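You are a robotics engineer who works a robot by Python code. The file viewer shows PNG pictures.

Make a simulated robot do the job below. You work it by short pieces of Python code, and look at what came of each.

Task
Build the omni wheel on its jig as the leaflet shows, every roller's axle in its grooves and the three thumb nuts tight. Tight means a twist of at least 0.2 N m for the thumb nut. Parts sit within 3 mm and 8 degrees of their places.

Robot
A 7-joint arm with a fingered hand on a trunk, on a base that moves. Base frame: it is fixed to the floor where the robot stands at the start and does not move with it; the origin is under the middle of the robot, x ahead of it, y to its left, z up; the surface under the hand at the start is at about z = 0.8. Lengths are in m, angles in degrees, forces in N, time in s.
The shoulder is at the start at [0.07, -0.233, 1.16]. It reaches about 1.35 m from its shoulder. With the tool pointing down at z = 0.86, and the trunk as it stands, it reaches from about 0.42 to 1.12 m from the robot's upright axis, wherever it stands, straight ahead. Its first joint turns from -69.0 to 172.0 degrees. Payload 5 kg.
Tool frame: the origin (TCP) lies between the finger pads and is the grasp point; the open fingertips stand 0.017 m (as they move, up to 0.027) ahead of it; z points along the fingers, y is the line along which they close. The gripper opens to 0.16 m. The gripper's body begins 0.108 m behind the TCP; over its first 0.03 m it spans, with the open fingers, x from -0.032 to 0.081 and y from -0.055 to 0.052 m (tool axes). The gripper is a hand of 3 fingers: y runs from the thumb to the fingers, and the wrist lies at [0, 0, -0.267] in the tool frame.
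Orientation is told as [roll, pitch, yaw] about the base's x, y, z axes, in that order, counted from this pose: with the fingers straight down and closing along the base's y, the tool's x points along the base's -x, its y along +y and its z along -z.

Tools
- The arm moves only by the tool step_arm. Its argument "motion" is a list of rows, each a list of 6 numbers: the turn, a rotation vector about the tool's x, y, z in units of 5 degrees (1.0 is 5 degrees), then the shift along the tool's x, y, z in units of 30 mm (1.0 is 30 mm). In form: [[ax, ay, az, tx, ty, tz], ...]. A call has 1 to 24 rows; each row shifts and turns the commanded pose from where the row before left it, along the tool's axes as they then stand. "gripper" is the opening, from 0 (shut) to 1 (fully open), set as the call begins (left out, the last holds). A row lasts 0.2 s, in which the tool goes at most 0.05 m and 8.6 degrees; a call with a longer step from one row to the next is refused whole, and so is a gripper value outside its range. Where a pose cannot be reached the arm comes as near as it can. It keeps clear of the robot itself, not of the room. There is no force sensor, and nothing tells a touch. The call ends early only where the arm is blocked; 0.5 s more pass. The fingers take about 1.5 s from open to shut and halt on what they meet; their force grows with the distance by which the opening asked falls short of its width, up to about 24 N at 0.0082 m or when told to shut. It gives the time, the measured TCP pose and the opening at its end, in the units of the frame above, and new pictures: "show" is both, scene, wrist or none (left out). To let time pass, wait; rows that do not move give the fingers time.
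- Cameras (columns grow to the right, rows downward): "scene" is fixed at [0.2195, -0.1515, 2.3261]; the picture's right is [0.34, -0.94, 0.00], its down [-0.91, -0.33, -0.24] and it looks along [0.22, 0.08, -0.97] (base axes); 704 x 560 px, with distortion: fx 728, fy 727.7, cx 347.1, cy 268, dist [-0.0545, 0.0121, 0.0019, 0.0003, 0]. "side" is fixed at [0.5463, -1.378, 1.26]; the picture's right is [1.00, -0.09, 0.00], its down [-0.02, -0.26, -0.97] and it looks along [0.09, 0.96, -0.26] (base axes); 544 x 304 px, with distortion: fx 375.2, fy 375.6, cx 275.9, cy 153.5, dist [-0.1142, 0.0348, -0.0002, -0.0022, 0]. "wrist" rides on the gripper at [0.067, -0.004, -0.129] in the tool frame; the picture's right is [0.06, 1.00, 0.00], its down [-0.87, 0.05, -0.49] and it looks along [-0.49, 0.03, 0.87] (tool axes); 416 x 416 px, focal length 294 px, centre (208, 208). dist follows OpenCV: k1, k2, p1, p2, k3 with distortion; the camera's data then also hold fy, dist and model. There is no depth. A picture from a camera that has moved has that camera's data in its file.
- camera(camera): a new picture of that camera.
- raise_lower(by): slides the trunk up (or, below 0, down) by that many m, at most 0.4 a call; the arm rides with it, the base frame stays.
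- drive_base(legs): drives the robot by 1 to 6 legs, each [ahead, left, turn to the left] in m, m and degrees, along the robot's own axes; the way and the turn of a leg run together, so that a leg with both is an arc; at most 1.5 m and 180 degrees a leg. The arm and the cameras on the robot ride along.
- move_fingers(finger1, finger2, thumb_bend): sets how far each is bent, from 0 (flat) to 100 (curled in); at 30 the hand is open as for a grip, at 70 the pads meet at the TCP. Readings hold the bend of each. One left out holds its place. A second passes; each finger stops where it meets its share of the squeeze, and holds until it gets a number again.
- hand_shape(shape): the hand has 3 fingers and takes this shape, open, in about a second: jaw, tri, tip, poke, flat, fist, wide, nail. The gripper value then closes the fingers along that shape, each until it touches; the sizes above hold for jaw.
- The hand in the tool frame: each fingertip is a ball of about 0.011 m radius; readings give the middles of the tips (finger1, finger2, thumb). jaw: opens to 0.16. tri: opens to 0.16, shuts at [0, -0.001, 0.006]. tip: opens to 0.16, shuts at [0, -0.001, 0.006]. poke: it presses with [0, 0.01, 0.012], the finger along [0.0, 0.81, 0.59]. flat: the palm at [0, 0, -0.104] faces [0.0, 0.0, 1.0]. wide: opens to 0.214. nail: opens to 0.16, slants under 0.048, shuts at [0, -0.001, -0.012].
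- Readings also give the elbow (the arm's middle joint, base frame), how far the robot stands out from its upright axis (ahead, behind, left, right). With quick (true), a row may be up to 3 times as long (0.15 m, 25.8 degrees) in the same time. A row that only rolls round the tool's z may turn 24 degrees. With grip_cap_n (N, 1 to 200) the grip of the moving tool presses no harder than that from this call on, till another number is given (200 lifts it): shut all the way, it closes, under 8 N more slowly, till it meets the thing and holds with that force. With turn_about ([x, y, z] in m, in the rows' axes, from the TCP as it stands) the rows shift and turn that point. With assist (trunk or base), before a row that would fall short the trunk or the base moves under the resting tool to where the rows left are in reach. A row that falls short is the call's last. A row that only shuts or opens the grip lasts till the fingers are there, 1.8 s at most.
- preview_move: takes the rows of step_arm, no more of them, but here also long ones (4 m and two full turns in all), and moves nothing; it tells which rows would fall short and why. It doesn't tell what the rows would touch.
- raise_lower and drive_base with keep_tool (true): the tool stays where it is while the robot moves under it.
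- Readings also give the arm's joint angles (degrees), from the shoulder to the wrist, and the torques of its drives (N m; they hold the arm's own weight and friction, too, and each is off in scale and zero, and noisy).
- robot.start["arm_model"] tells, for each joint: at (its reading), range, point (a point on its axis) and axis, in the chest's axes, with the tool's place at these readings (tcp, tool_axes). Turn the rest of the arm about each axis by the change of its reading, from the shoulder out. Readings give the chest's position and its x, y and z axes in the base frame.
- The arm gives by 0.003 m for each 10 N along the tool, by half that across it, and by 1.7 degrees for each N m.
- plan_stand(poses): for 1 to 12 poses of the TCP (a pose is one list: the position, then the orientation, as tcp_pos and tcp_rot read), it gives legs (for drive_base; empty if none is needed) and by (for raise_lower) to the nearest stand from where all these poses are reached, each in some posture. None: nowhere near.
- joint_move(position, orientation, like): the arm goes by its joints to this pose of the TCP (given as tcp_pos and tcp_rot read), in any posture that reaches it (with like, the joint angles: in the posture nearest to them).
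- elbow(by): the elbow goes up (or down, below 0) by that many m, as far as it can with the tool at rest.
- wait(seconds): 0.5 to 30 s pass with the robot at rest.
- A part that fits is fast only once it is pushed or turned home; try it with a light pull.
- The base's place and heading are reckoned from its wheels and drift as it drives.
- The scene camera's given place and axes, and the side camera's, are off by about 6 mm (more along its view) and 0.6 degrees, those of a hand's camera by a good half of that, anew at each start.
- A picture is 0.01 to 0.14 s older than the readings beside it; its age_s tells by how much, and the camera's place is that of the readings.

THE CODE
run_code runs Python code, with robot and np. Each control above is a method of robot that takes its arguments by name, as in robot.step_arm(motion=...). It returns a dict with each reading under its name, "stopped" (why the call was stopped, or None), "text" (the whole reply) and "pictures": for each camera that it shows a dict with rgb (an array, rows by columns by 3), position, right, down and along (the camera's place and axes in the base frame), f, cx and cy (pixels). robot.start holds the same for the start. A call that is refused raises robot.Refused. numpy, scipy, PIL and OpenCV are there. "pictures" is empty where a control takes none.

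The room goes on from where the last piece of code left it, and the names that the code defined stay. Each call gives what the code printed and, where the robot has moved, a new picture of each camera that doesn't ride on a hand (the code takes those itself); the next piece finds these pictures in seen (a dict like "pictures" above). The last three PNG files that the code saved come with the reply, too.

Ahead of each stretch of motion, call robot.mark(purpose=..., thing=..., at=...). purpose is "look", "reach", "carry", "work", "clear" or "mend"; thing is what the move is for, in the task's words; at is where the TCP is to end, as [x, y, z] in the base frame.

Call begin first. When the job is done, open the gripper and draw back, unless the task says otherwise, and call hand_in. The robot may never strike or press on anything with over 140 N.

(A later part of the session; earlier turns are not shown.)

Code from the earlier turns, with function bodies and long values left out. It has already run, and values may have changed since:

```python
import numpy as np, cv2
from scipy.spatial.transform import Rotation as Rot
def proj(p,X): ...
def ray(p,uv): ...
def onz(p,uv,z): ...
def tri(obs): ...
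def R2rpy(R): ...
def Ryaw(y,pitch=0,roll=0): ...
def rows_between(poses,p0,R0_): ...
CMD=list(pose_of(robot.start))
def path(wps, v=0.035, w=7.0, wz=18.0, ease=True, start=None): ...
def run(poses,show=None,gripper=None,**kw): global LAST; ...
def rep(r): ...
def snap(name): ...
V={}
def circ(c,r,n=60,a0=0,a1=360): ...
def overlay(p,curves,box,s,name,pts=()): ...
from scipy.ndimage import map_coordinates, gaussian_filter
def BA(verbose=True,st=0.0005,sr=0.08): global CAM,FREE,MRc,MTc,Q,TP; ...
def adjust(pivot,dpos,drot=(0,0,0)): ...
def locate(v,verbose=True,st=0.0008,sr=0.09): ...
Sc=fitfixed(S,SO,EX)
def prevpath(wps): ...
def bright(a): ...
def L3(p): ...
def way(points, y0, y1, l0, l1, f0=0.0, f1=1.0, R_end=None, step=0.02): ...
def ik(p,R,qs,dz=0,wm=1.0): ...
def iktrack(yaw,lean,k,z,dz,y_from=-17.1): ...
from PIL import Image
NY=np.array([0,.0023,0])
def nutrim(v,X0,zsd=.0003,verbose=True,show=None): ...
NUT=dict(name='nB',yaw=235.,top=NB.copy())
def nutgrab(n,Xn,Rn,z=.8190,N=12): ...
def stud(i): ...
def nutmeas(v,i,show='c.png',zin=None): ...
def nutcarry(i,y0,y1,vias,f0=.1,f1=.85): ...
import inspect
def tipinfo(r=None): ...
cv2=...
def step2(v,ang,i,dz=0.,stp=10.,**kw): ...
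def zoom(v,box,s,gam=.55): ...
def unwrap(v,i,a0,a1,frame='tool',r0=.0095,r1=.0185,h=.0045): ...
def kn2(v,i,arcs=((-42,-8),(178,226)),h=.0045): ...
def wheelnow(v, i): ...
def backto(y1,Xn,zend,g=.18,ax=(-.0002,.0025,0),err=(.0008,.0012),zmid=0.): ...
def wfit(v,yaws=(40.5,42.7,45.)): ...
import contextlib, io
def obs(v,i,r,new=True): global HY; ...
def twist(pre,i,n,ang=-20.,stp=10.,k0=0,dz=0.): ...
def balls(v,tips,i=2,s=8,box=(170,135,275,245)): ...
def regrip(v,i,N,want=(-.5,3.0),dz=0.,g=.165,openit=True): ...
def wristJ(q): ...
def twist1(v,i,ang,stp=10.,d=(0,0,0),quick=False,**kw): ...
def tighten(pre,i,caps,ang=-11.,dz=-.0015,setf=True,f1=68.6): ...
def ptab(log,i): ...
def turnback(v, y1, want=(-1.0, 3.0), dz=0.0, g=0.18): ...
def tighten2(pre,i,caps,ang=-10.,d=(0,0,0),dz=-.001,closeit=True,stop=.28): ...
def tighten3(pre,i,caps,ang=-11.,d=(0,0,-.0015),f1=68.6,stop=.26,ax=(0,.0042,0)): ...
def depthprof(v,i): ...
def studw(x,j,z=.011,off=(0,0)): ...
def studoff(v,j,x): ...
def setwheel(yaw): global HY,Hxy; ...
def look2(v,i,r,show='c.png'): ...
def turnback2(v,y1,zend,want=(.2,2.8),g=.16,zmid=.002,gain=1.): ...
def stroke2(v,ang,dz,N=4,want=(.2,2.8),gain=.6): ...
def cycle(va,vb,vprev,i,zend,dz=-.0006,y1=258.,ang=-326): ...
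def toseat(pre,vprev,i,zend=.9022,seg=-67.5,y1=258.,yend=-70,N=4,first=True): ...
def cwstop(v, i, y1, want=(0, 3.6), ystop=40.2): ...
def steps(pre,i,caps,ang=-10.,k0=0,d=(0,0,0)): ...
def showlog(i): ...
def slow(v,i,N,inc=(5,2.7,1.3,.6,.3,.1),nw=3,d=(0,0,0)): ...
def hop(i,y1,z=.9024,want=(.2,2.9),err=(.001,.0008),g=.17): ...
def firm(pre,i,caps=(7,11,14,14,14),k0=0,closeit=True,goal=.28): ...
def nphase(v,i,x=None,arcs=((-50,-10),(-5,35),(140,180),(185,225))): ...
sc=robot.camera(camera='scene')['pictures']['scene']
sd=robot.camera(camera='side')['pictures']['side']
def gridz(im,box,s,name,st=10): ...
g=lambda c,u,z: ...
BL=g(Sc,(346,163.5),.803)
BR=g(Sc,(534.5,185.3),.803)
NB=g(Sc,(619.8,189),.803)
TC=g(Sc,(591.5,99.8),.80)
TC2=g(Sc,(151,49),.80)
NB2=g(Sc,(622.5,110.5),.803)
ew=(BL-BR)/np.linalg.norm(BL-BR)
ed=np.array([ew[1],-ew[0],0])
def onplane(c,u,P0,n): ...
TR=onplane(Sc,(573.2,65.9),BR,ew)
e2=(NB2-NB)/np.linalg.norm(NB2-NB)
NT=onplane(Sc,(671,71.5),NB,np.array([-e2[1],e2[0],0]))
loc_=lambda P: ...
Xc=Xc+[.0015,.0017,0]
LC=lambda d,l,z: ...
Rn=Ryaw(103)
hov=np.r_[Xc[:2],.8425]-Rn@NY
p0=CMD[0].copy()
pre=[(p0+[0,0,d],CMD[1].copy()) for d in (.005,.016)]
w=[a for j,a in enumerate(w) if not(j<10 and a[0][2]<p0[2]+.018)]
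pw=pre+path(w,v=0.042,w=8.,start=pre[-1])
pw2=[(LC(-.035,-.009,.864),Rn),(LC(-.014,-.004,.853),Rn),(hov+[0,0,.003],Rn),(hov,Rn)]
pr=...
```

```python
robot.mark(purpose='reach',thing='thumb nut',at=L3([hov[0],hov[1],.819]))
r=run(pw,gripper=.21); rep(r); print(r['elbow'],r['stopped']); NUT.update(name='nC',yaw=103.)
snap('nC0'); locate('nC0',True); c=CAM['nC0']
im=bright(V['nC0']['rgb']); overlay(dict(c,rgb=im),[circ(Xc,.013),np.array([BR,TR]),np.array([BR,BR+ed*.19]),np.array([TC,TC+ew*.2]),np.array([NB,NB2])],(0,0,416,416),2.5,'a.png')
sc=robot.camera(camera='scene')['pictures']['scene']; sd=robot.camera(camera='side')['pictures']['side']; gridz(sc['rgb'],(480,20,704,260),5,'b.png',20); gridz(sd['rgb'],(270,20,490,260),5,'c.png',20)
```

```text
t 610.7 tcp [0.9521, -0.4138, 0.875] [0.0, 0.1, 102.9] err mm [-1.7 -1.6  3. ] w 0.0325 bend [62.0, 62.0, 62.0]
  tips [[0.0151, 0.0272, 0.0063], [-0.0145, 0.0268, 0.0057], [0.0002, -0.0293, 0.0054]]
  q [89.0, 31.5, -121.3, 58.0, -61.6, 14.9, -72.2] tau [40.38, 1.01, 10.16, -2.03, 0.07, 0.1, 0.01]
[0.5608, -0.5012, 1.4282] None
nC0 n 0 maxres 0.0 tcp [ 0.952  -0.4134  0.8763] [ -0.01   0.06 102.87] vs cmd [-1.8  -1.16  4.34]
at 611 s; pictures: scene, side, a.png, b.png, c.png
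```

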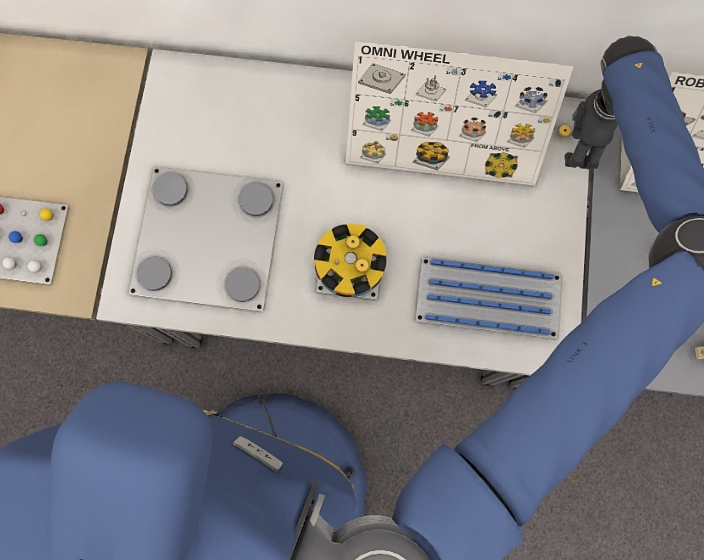

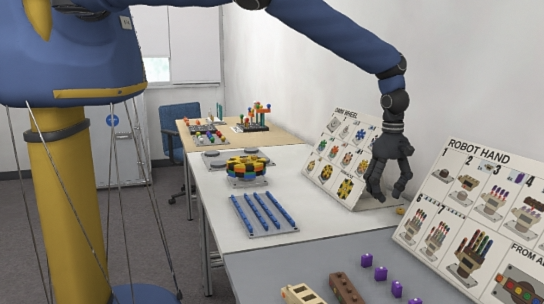

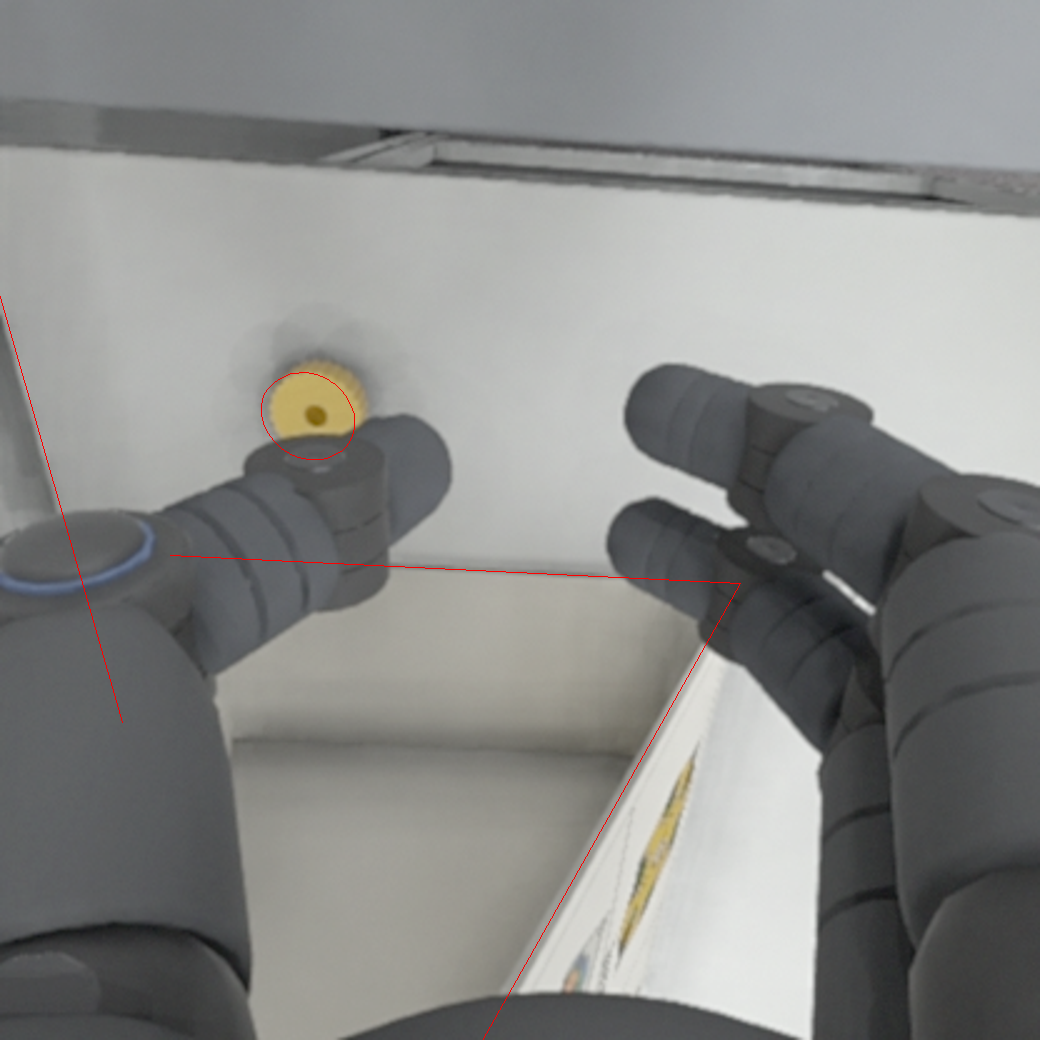

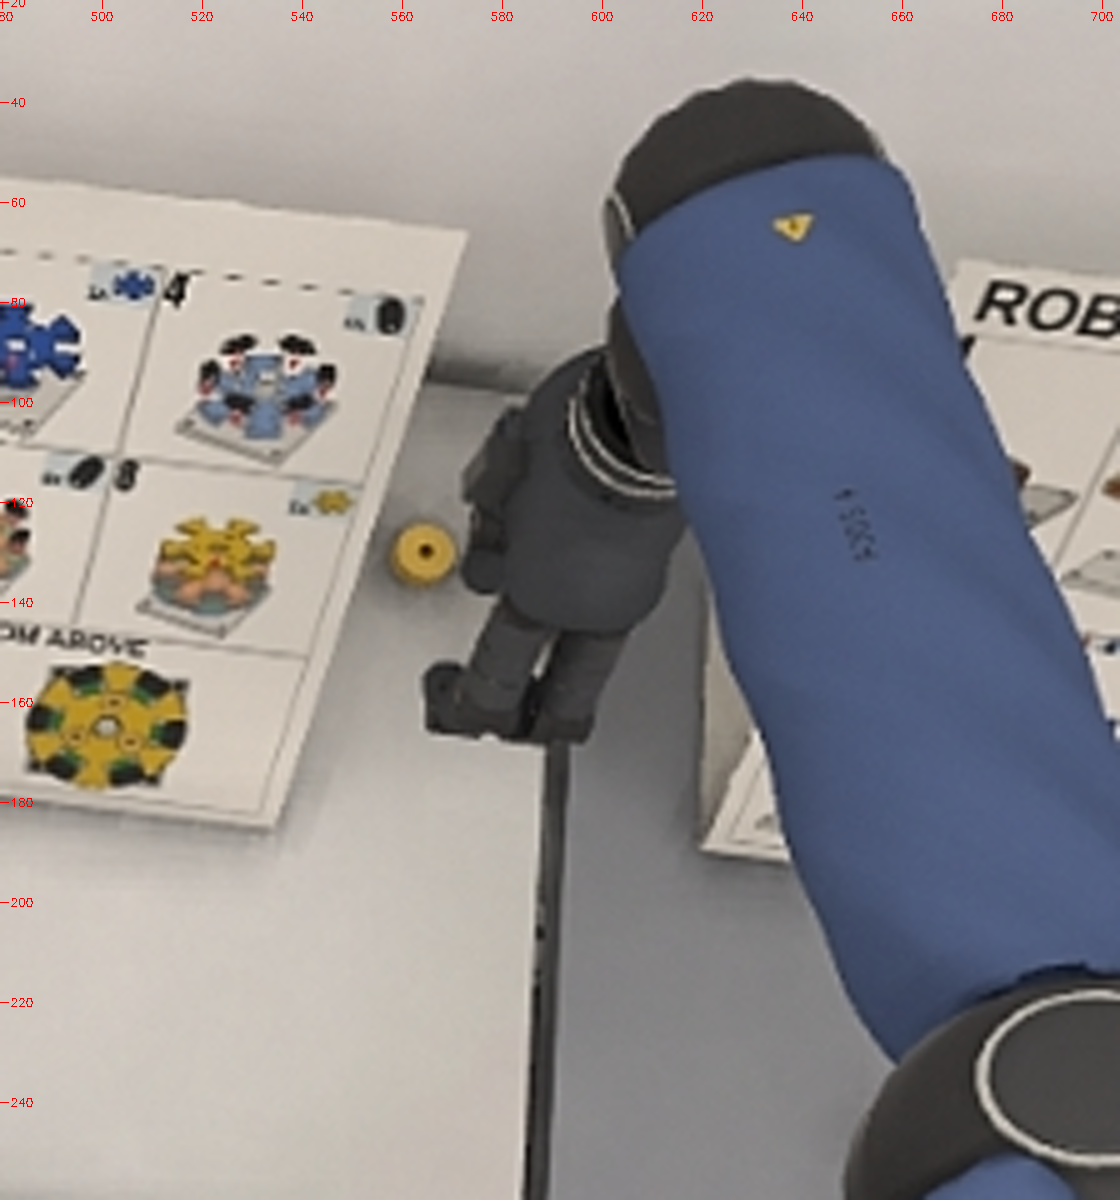

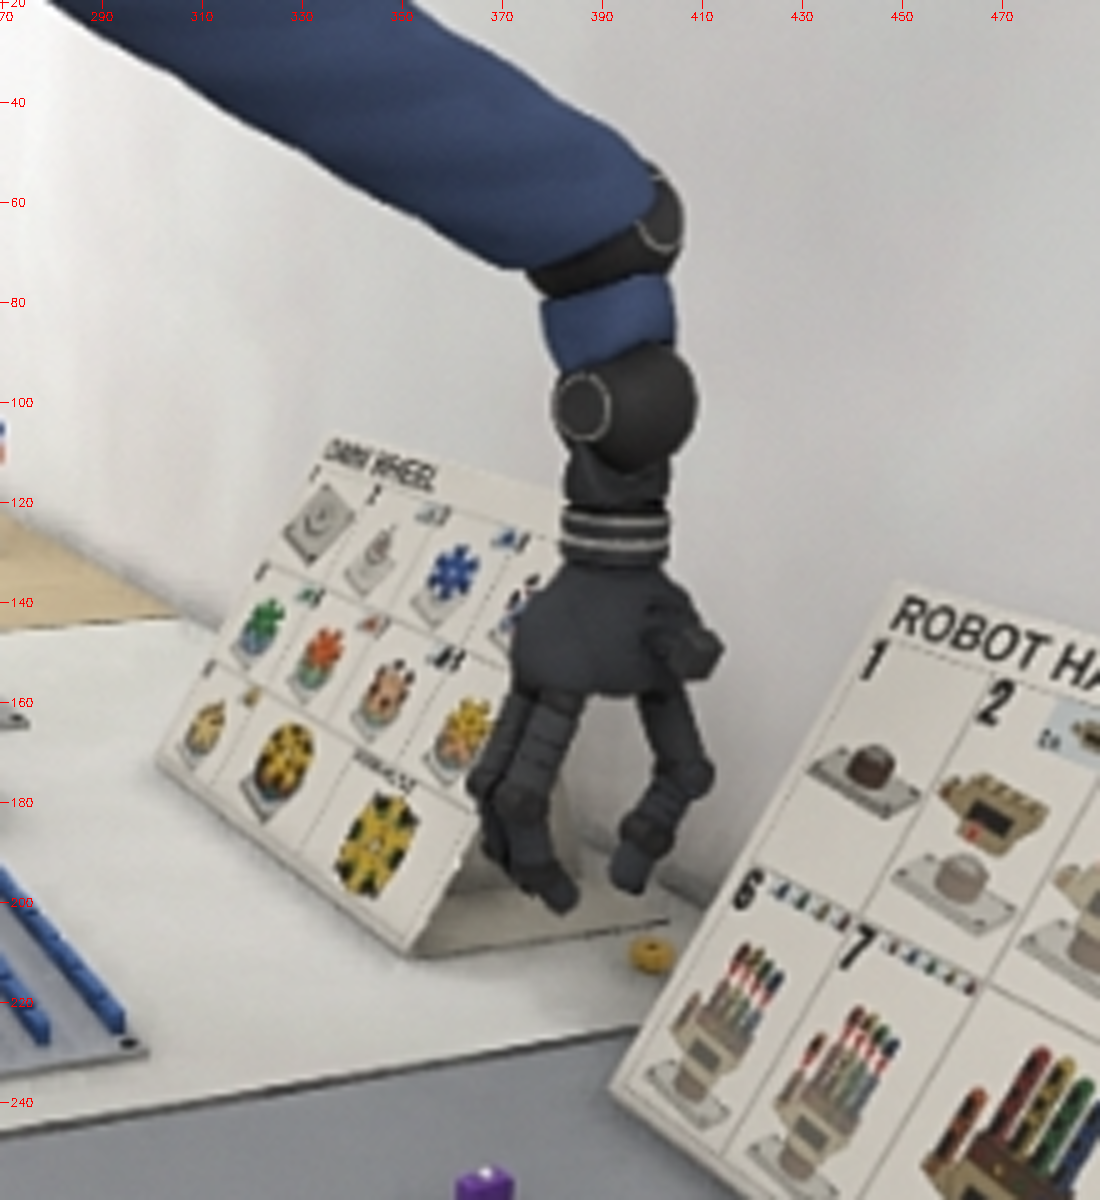

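```python
Xc0=nutrim('nC0',Xc); print(Xc0, loc_(Xc0))
hov=np.r_[Xc0[:2],.8425]-Rn@NY+np.array([.0010,.0007,-.001])
pw2=[(LC(-.035,-.009,.864),Rn),(LC(-.014,-.004,.853),Rn),(hov+[0,0,.003],Rn),(hov,Rn)]
print(prevpath(pw2))
if np.linalg.norm(Xc0-Xc)<.005:
    robot.mark(purpose='reach',thing='thumb nut',at=L3(hov-[0,0,.0235]))
    r=run(pw2); rep(r); snap('nCa'); locate('nCa'); Xn=nutrim('nCa',Xc0,show='c.png'); t,R=TP['nCa']; print(R.T@(Xn-t)*1000)
    from PIL import Image
    Image.fromarray(bright(V['nCa']['rgb']).astype(np.uint8)).resize((832,832),Image.LANCZOS).save('d.png')
```

```text
nut [ 1.0076 -0.3882  0.8145  0.013 ] n 0 hole res [-0.  0.]
[ 1.0076 -0.3882  0.8145] [-0.002 -0.001  0.814]
every row is in reach
t 611.9 tcp [1.0114, -0.3887, 0.8455] [-0.2, 0.2, 102.8] err mm [ 0.6 -1.8  4. ] w 0.0329 bend [62.0, 62.0, 62.0]
  tips [[0.0151, 0.0272, 0.0063], [-0.0145, 0.0268, 0.0057], [0.0002, -0.0293, 0.0054]]
  q [84.7, 21.1, -123.9, 39.1, -61.3, 22.9, -77.3] tau [42.32, 1.69, 6.81, -3.28, 0.18, 0.05, -0.05]
nCa n 0 maxres 0.0 tcp [ 1.0117 -0.3884  0.8459] [ -0.23   0.19 102.8 ] vs cmd [ 0.82 -1.42  4.39]
  nut [ 1.0084 -0.3887  0.8145  0.0127] n 7 hole res [-0.03 -0.09]
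[-0.4839  3.4053 31.3878]
at 612 s; pictures: scene, side, c.png, d.png
```

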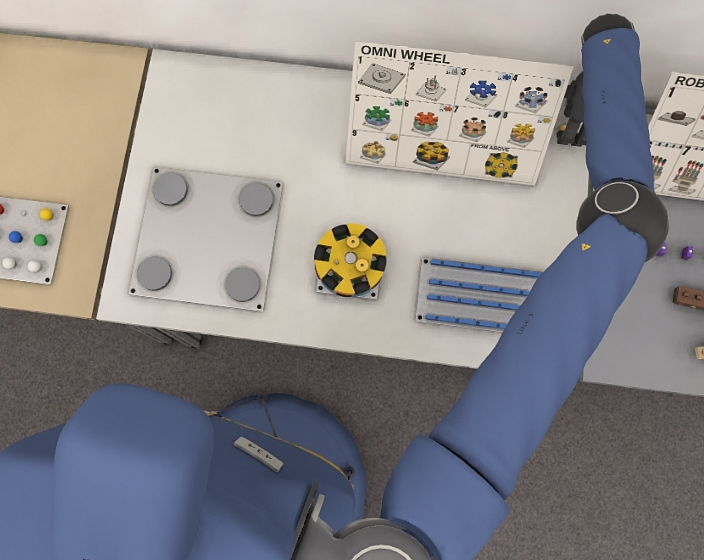

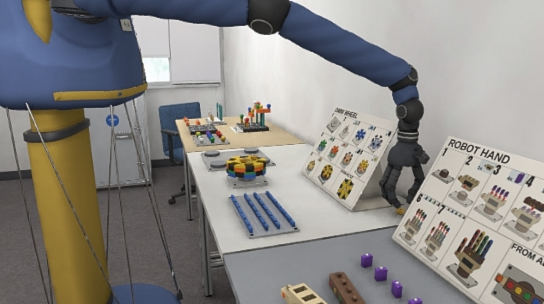

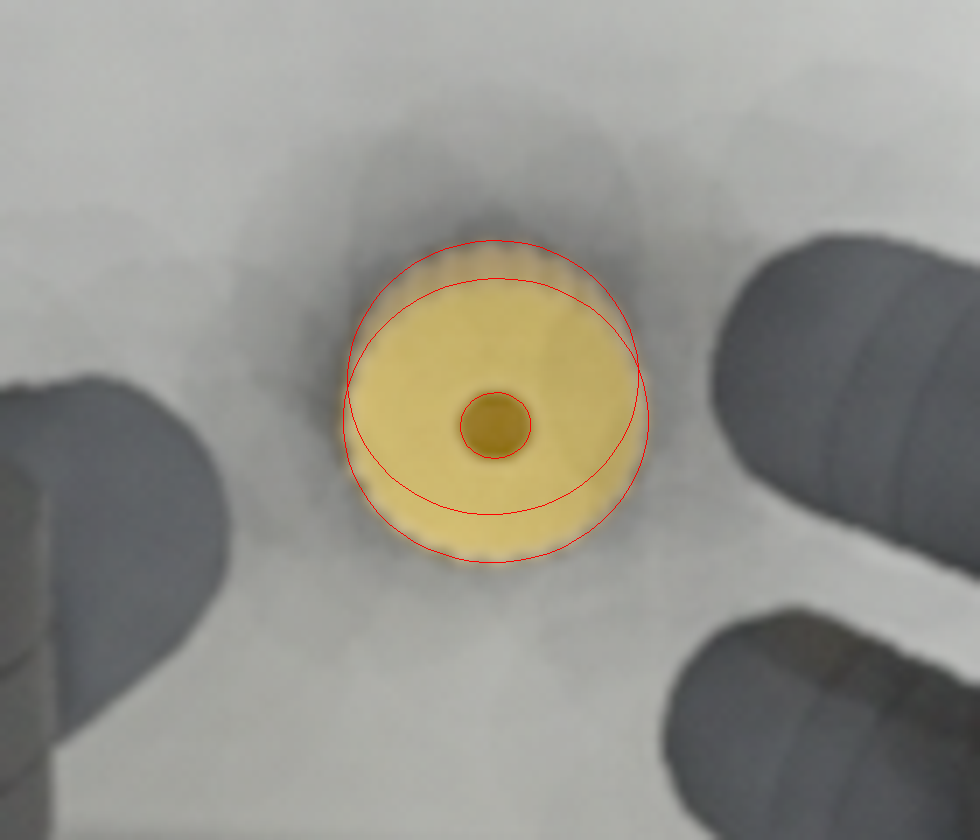

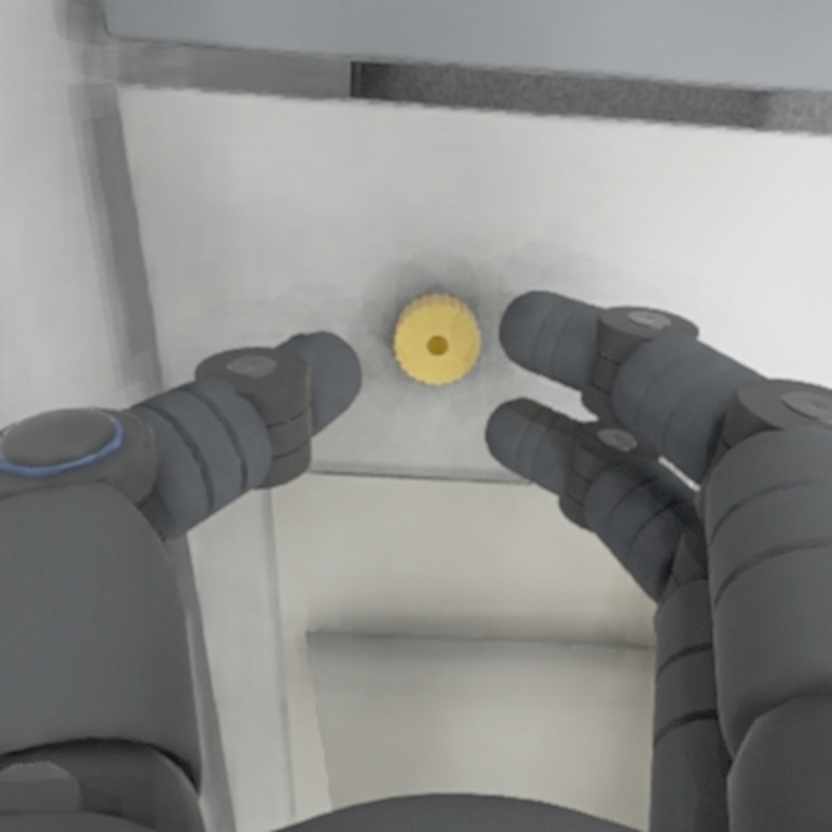

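```python
ok=nutgrab('nC',Xn,Rn,z=.8165,N=6); print(ok)
v='nCc' if ok else 'nCb'
Image.fromarray(bright(V[v]['rgb']).astype(np.uint8)).resize((832,832),Image.LANCZOS).save('d.png')
```

```text
t 613.4 tcp [1.0124, -0.3894, 0.8192] [-0.2, 0.1, 102.8] err mm [ 2.3 -2.1  3.1] w 0.0329 bend [62.0, 62.0, 62.0]
  tips [[0.0151, 0.0272, 0.0063], [-0.0145, 0.0268, 0.0057], [0.0002, -0.0293, 0.0054]]
  q [82.6, 19.9, -124.0, 35.9, -60.5, 23.5, -78.3] tau [41.53, 1.37, 5.64, -4.05, 0.46, 0.72, 0.08]
  nut [ 1.0088 -0.3893  0.8145  0.013 ] n 0 hole res [-0. -0.]
  nut top in tool [-0.88  2.82  5.04]
t 616.2 tcp [1.0099, -0.3899, 0.8195] [-0.1, 0.1, 102.8] err mm [-0.2 -2.6  3.4] w 0.0138 bend [66.0, 66.0, 67.0]
  tips [[0.0146, 0.0178, 0.0053], [-0.0149, 0.0191, 0.0065], [0.0, -0.017, 0.0057]]
  q [82.9, 20.4, -123.6, 37.0, -60.7, 22.9, -78.1] tau [43.87, 0.28, 6.85, -3.3, 0.22, 0.16, 0.01]
  nut [ 1.0053 -0.3899  0.8145  0.013 ] n 0 hole res [0. 0.]
  nut top in tool [-0.81  4.26  5.23]
True
at 616 s; pictures: scene, side, c.png, d.png
```

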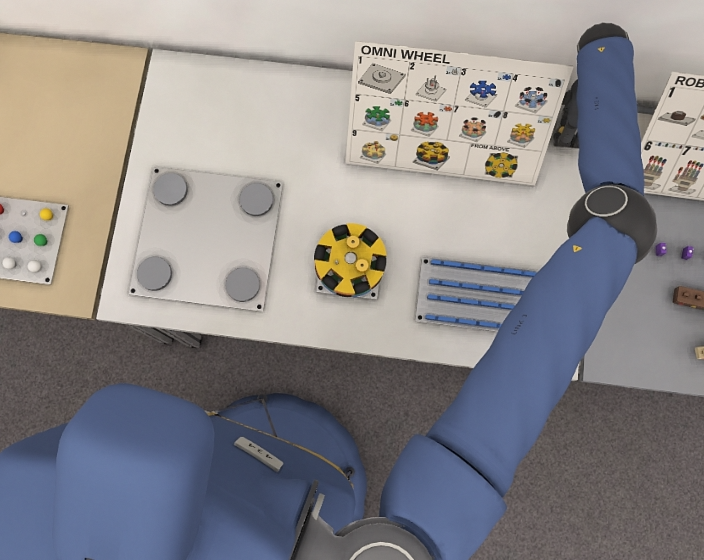

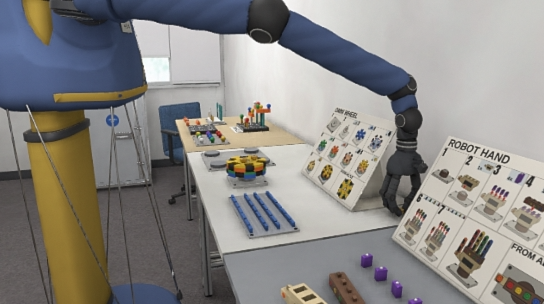

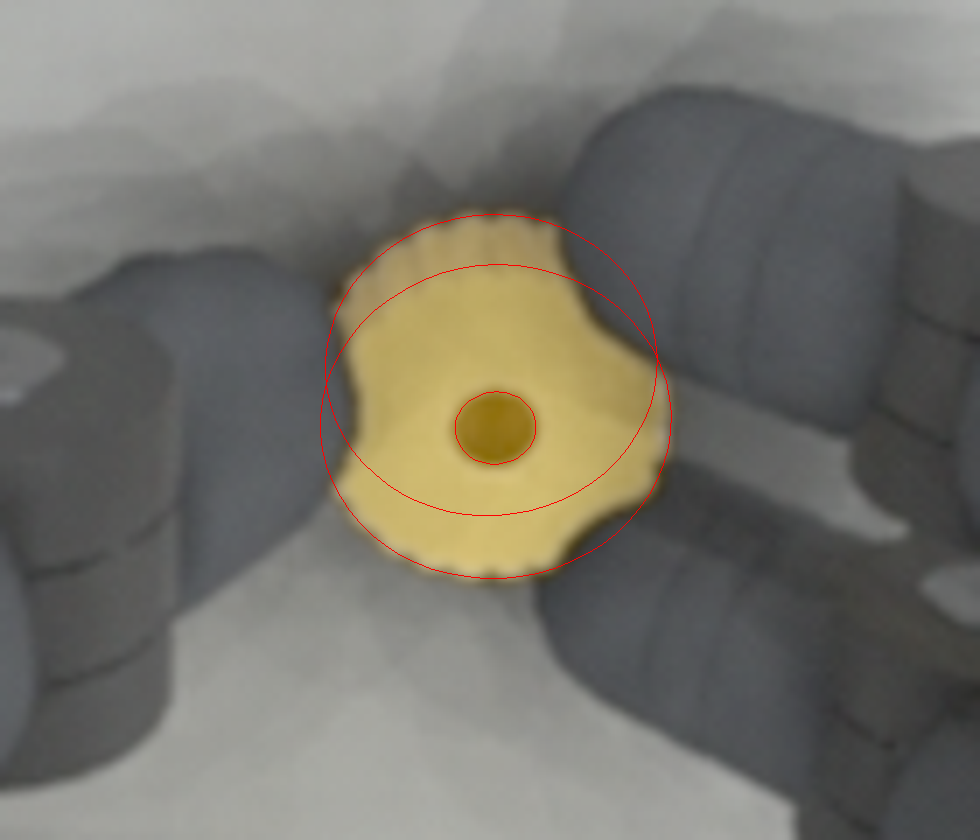

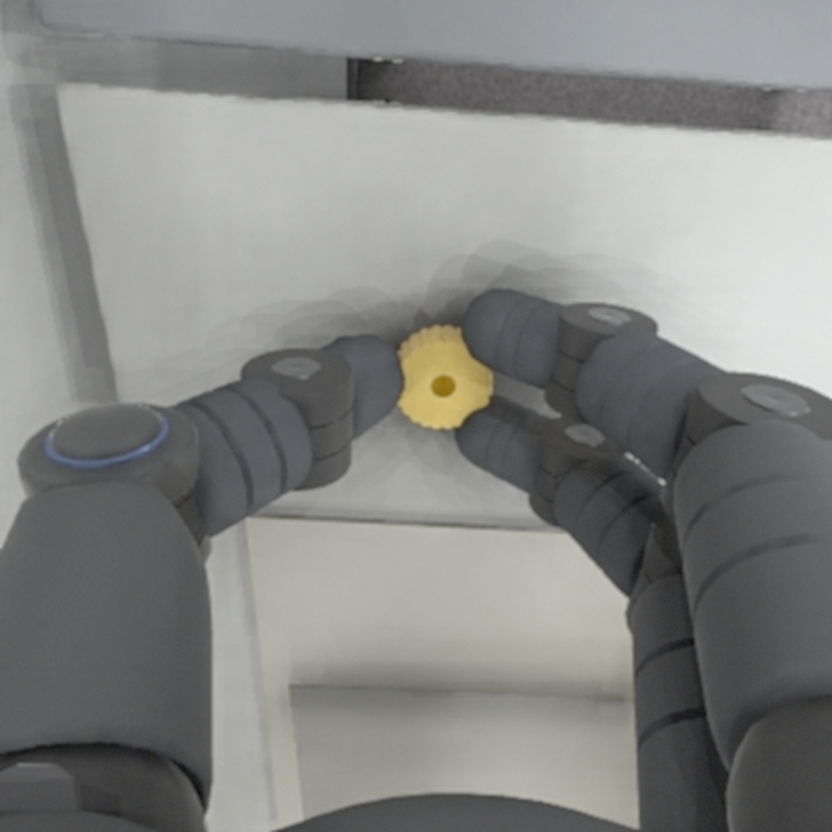

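```python
setwheel(39.7); print([stud(j) for j in range(3)], loc_(stud(1)), loc_(CMD[0]))
vias=[LC(-.006,-.004,.850),LC(-.06,-.011,.880),LC(-.20,-.012,.935),LC(-.29,.06,.945)]
R2=Ryaw(255); hv=stud(1)+[0,0,.0192]-R2@NUT['in']
w=way(vias+[hv+[0,0,.022],hv+[0,0,.009]],103,255,0,0,.36,.90)
for p,R in w[::8]: print(np.round(loc_(p),3), p.round(3), round(R2rpy(R)[2]))
print(len(path(w,v=.038,w=8.)))
```

```text
[array([ 0.5832, -0.0367,  0.8937]), array([ 0.5345, -0.0187,  0.8937]), array([ 0.5433, -0.0699,  0.8937])] [-0.381  0.465  0.894] [ 0.    -0.     0.816]
[-0.    -0.001  0.82 ] [ 1.009 -0.388  0.82 ] 103
[-0.012 -0.004  0.849] [ 0.999 -0.394  0.849] 103
[-0.038 -0.008  0.868] [ 0.975 -0.403  0.868] 103
[-0.067 -0.01   0.882] [ 0.947 -0.412  0.882] 103
[-0.096 -0.011  0.894] [ 0.918 -0.419  0.894] 103
[-0.126 -0.011  0.906] [ 0.889 -0.427  0.906] 103
[-0.156 -0.011  0.918] [ 0.86  -0.433  0.918] 103
[-0.187 -0.007  0.928] [ 0.829 -0.435  0.928] 103
[-0.216  0.005  0.935] [ 0.798 -0.431  0.935] 103
[-0.242  0.022  0.94 ] [ 0.768 -0.42   0.94 ] 108
[-0.266  0.044  0.942] [ 0.741 -0.404  0.942] 120
[-0.285  0.07   0.944] [ 0.716 -0.383  0.944] 132
[-0.297  0.099  0.944] [ 0.698 -0.357  0.944] 143
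[-0.306  0.13   0.944] [ 0.682 -0.329  0.944] 155
[-0.313  0.162  0.944] [ 0.668 -0.3    0.944] 167
[-0.321  0.193  0.943] [ 0.654 -0.271  0.943] 178
[-0.328  0.225  0.943] [ 0.64  -0.241  0.943] -170
[-0.335  0.256  0.943] [ 0.626 -0.212  0.943] -158
[-0.342  0.287  0.942] [ 0.612 -0.183  0.942] -147
[-0.35   0.319  0.942] [ 0.597 -0.154  0.942] -135
[-0.357  0.35   0.942] [ 0.583 -0.125  0.942] -124
[-0.364  0.382  0.941] [ 0.569 -0.096  0.941] -112
[-0.371  0.413  0.941] [ 0.555 -0.067  0.941] -105
[-0.379  0.445  0.94 ] [ 0.541 -0.038  0.94 ] -105
[-0.384  0.468  0.927] [ 0.531 -0.017  0.927] -105
30
at 616 s; pictures: none, as the robot has not moved
```

```python
Xn=nutcarry(1,103,255,vias,.36,.90)
```

```text
34 every row is in reach
t 625.1 tcp [0.5304, -0.0154, 0.9195] [0.1, 0.1, -105.4] err mm [-0.2  1.4  1.4] w 0.014 bend [66.0, 66.0, 67.0]
  tips [[0.0146, 0.0178, 0.0053], [-0.015, 0.0184, 0.0051], [0.0, -0.0166, 0.0053]]
  q [97.7, 17.8, -122.1, 124.0, -61.0, -10.1, -153.1] tau [31.26, 0.77, 11.16, 5.25, 0.2, -0.03, -0.01]
nCd edges 76 med px 0.25 tcp [ 0.5308 -0.0163  0.9199] vs cmd [0.19 0.44 1.8 ] sd [0.1  0.11 0.22] rot [ 0.14 -0.16 -0.31]
  nut top rel stud tip [ 0.36  0.5  20.99] in tool [-0.7   4.4   5.25] tilt [0.12 0.18]
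at 625 s; pictures: scene, side, c.png
```

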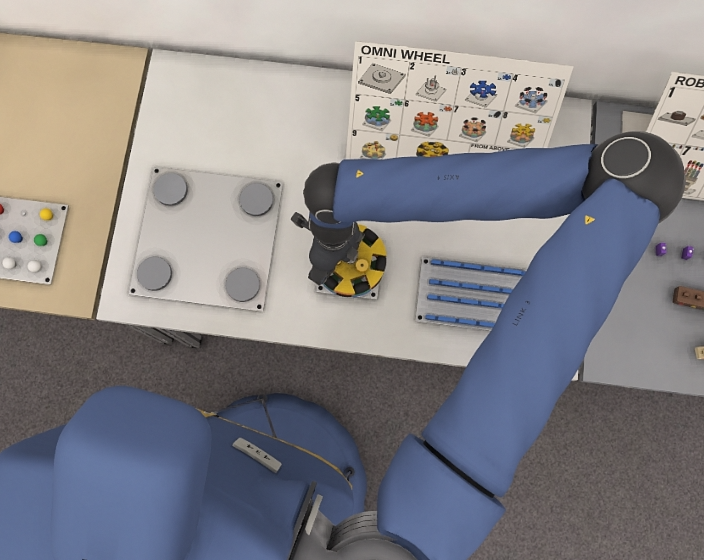

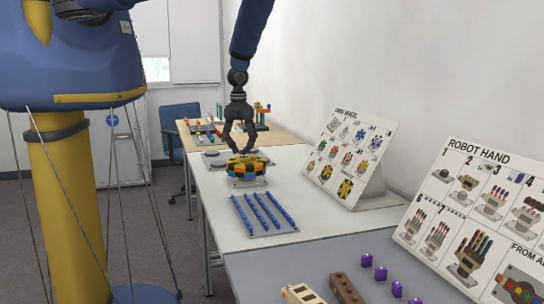

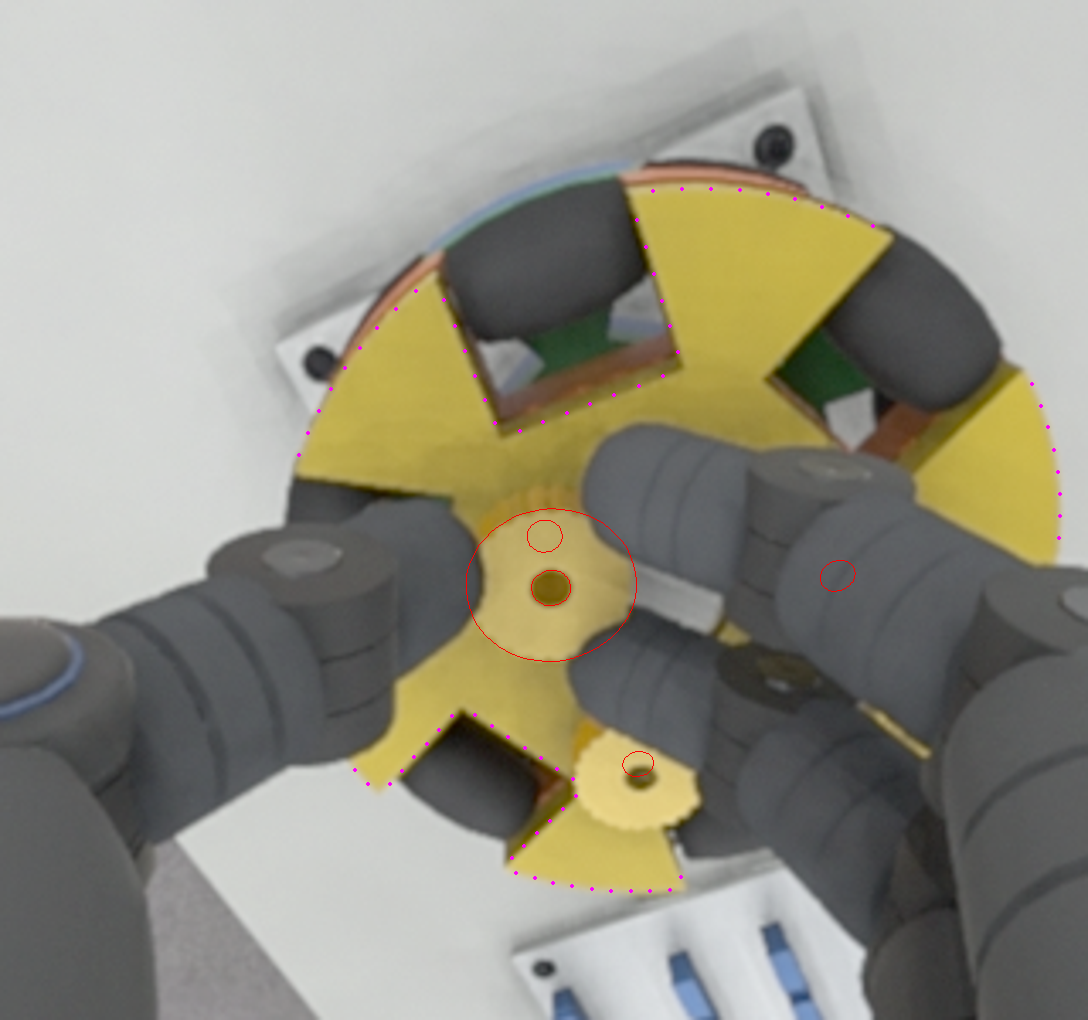

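```python
with contextlib.redirect_stdout(io.StringIO()): x=wfit('nCd')
print(x.round(2)); 
e=Xn-stud(1); p,R=adjust(Xn,[-.8*e[0],-.8*e[1],-.0075]); 
r=run([((p+CMD[0])/2,R),(p,R)]); rep(r); Xn=nutmeas('nCe',1)
```

```text
[ 0.55 -0.04  0.88  0.11  0.39 39.57]
t 625.9 tcp [0.5306, -0.0171, 0.9098] [0.1, 0.1, -105.4] err mm [ 0.3  0.1 -0.8] w 0.0139 bend [67.0, 67.0, 67.0]
  tips [[0.0155, 0.0171, 0.0063], [-0.0156, 0.0166, 0.0063], [0.0001, -0.0143, 0.0039]]
  q [97.0, 17.7, -122.4, 123.5, -60.8, -10.7, -153.5] tau [31.25, 0.35, 10.83, 5.14, 0.26, -0.11, -0.04]
nCe edges 74 med px 0.31 tcp [ 0.5306 -0.0163  0.9121] vs cmd [0.33 0.85 1.49] sd [0.09 0.1  0.22] rot [ 0.12 -0.18 -0.35]
  nut top rel stud tip [ 0.73  0.12 13.2 ] in tool [-0.93  5.01  5.23] tilt [0.14 0.16]
at 626 s; pictures: scene, side, c.png
```

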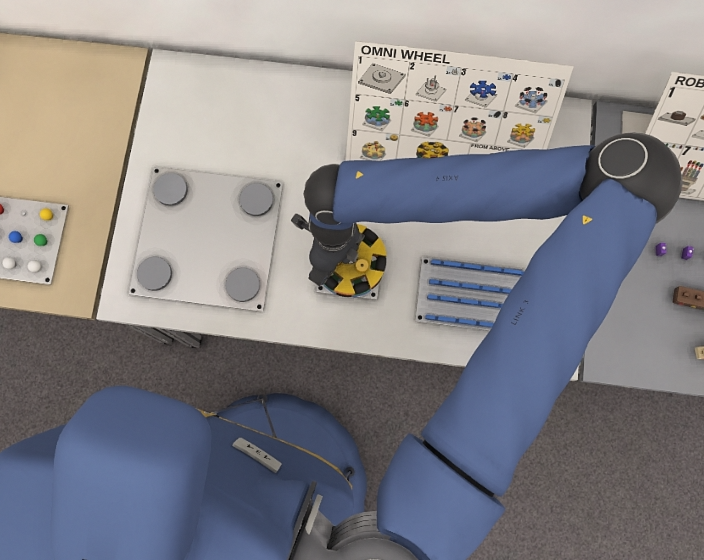

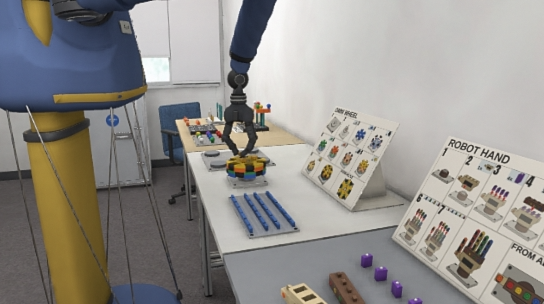

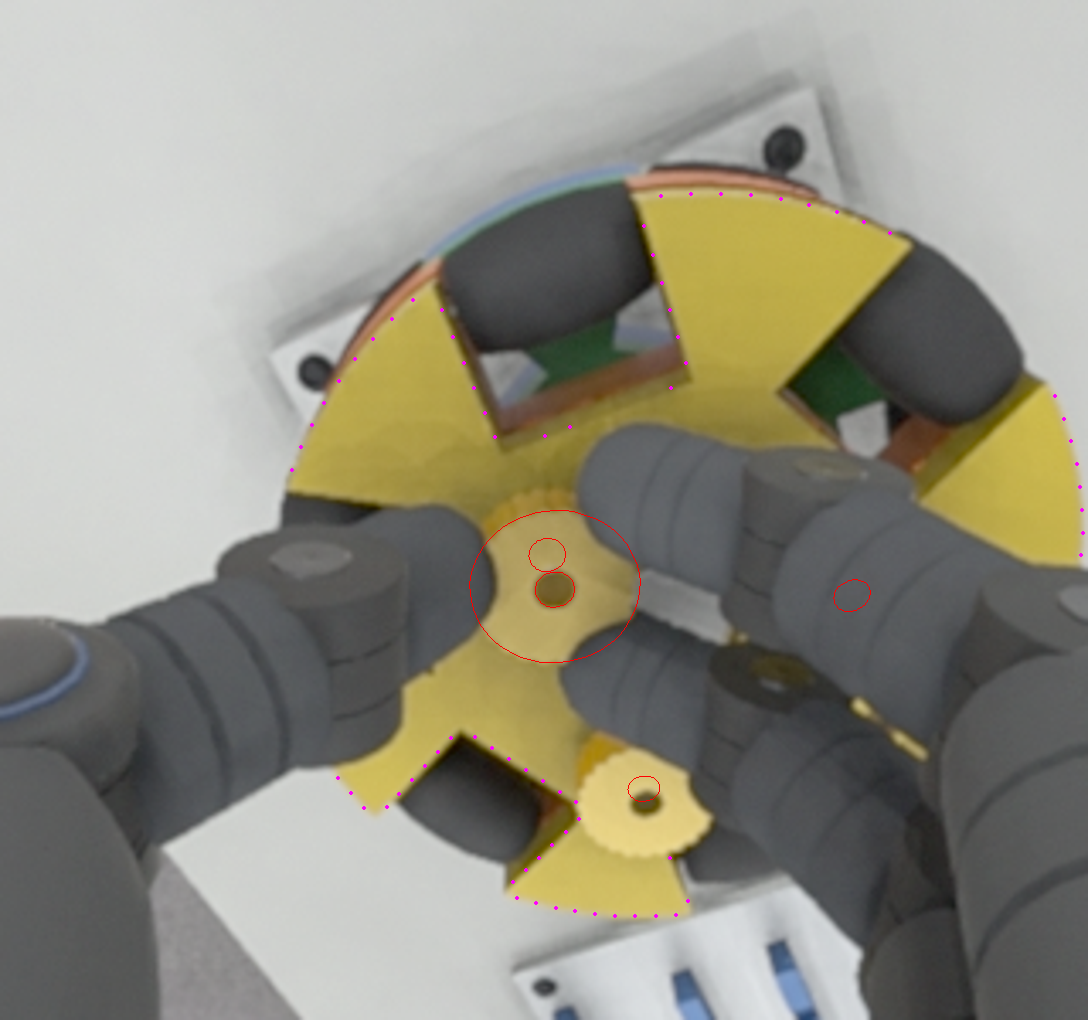

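```python
ims=[]
for v in ['nCc','nCd','nCe']:
    a=bright(V[v]['rgb']).astype(np.uint8)[150:235,175:265]; ims.append(np.array(Image.fromarray(a).resize((90*6,85*6),Image.BICUBIC)))
Image.fromarray(np.hstack(ims)).save('c.png')
for j in range(3): print(tipinfo(robot.wait(seconds=.5)) if j==0 else '')
```

```text
[[15.5, 17.1, 6.3], [-15.6, 16.6, 6.3], [0.1, -14.3, 3.9]]
at 626 s; pictures: scene, side, c.png
```

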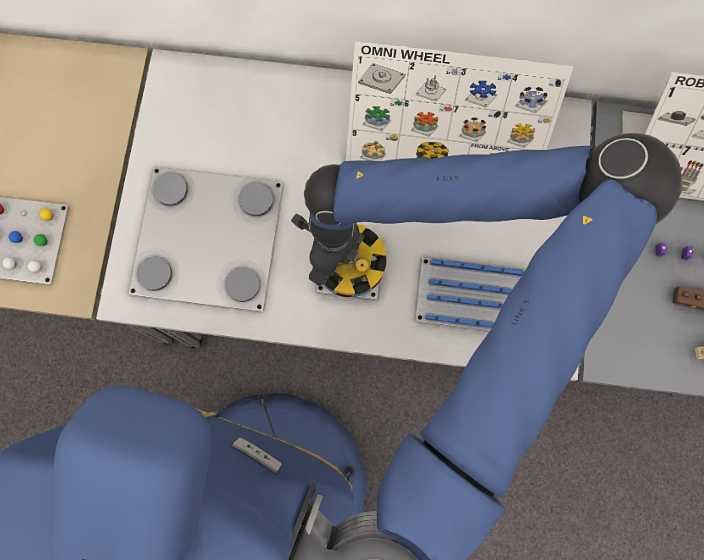

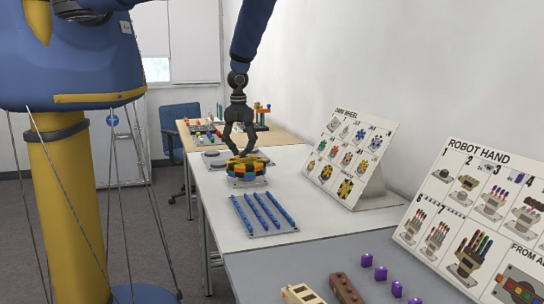

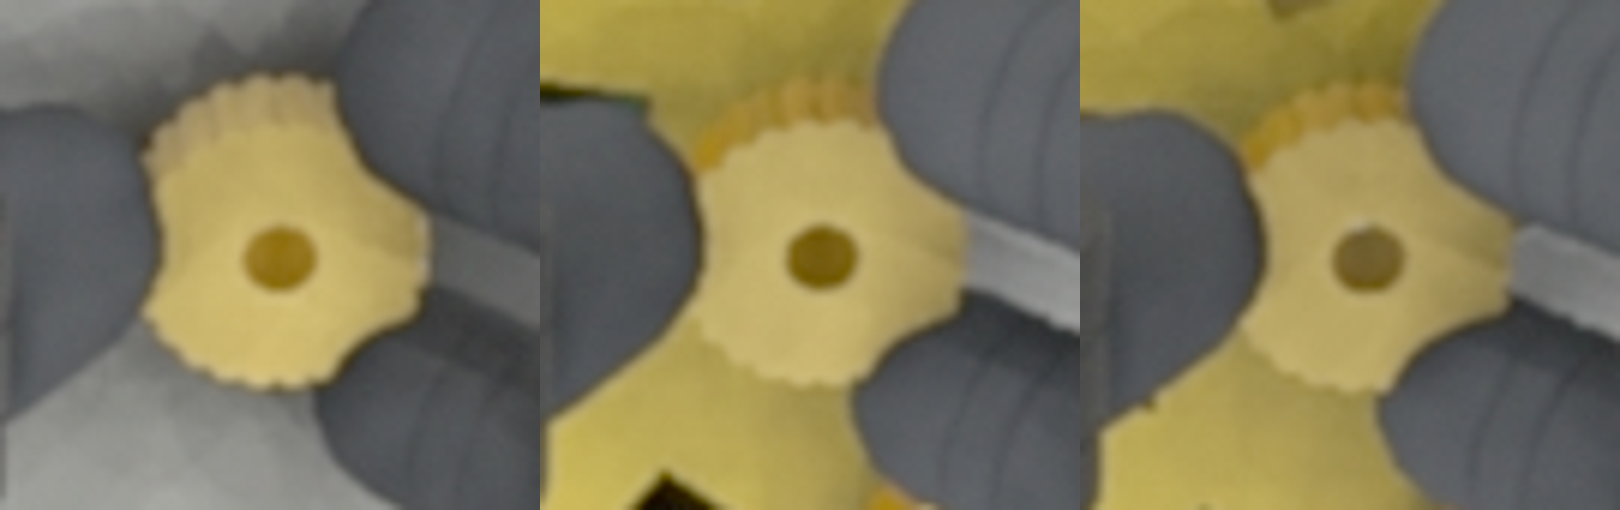

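```python
import cv2
def prof(v,u0,ang,L=36):
    a=V[v]['rgb'].astype(float); s=np.arange(0,L,.25); d=np.array([np.cos(np.radians(ang)),-np.sin(np.radians(ang))]); P=u0+s[:,None]*d
    return s,np.array([map_coordinates(a[:,:,k],P.T[::-1],order=3) for k in range(3)]).T
ims=[]
for v in ['nCd','nCe']:
    c=CAM[v]; t,R=TP[v]; X=nutrim(v,t+R@NUT['in'],verbose=False); u=proj(c,X)[0]; print(v,u)
    cc=dict(c); a=V[v]['rgb'].astype(float); g=np.clip((a[:,:,0]-a[:,:,1])*4+60,0,255); cc['rgb']=np.dstack([g,np.clip(a[:,:,2]*2,0,255),np.clip(a[:,:,1]*1.3,0,255)]).astype(np.uint8)
    overlay(cc,[circ(X,.013),circ(X,.003),circ(X-[0,0,.012],.013)],(180,150,265,230),9,'e.png'); ims.append(np.array(Image.open('e.png')))
Image.fromarray(np.hstack(ims)).save('c.png')
import os; os.remove('e.png')
```

```text
nCd [221.5786 192.5078]
nCe [222.6968 192.9753]
at 626 s; pictures: c.png
```

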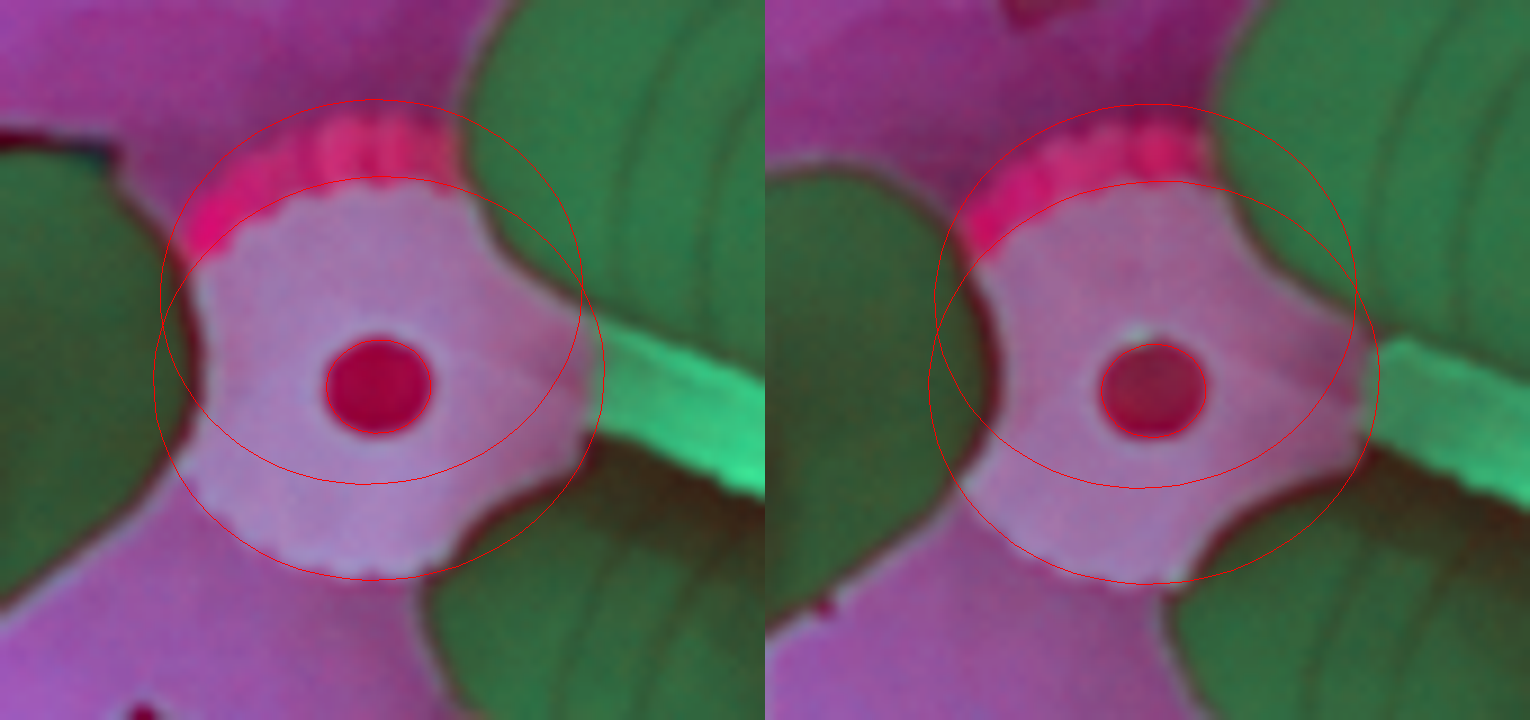

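```python
e=Xn-stud(1); p,R=adjust(Xn,[-.5*e[0],-.5*e[1],-.0052]); 
r=run([((p+CMD[0])/2,R),(p,R)]); rep(r); Xn=nutmeas('nCf',1); print(CMD[0])
```

```text
t 627.1 tcp [0.5296, -0.0165, 0.907] [0.1, 0.1, -105.4] err mm [-0.4  0.7  1.6] w 0.0138 bend [67.0, 67.0, 67.0]
  tips [[0.0155, 0.0171, 0.0063], [-0.0156, 0.0166, 0.0063], [0.0001, -0.0143, 0.0039]]
  q [96.6, 17.7, -122.6, 123.3, -60.7, -11.1, -153.7] tau [31.52, -0.22, 11.39, 5.59, 0.2, 0.03, 0.01]
nCf edges 58 med px 0.36 tcp [ 0.5303 -0.0174  0.9075] vs cmd [ 0.3  -0.14  2.1 ] sd [0.17 0.12 0.24] rot [ 0.15 -0.17 -0.42]
  nut top rel stud tip [ 0.27 -0.76  8.61] in tool [-0.78  4.89  5.23] tilt [0.12 0.19]
[ 0.53   -0.0172  0.9054]
at 627 s; pictures: scene, side, c.png
```

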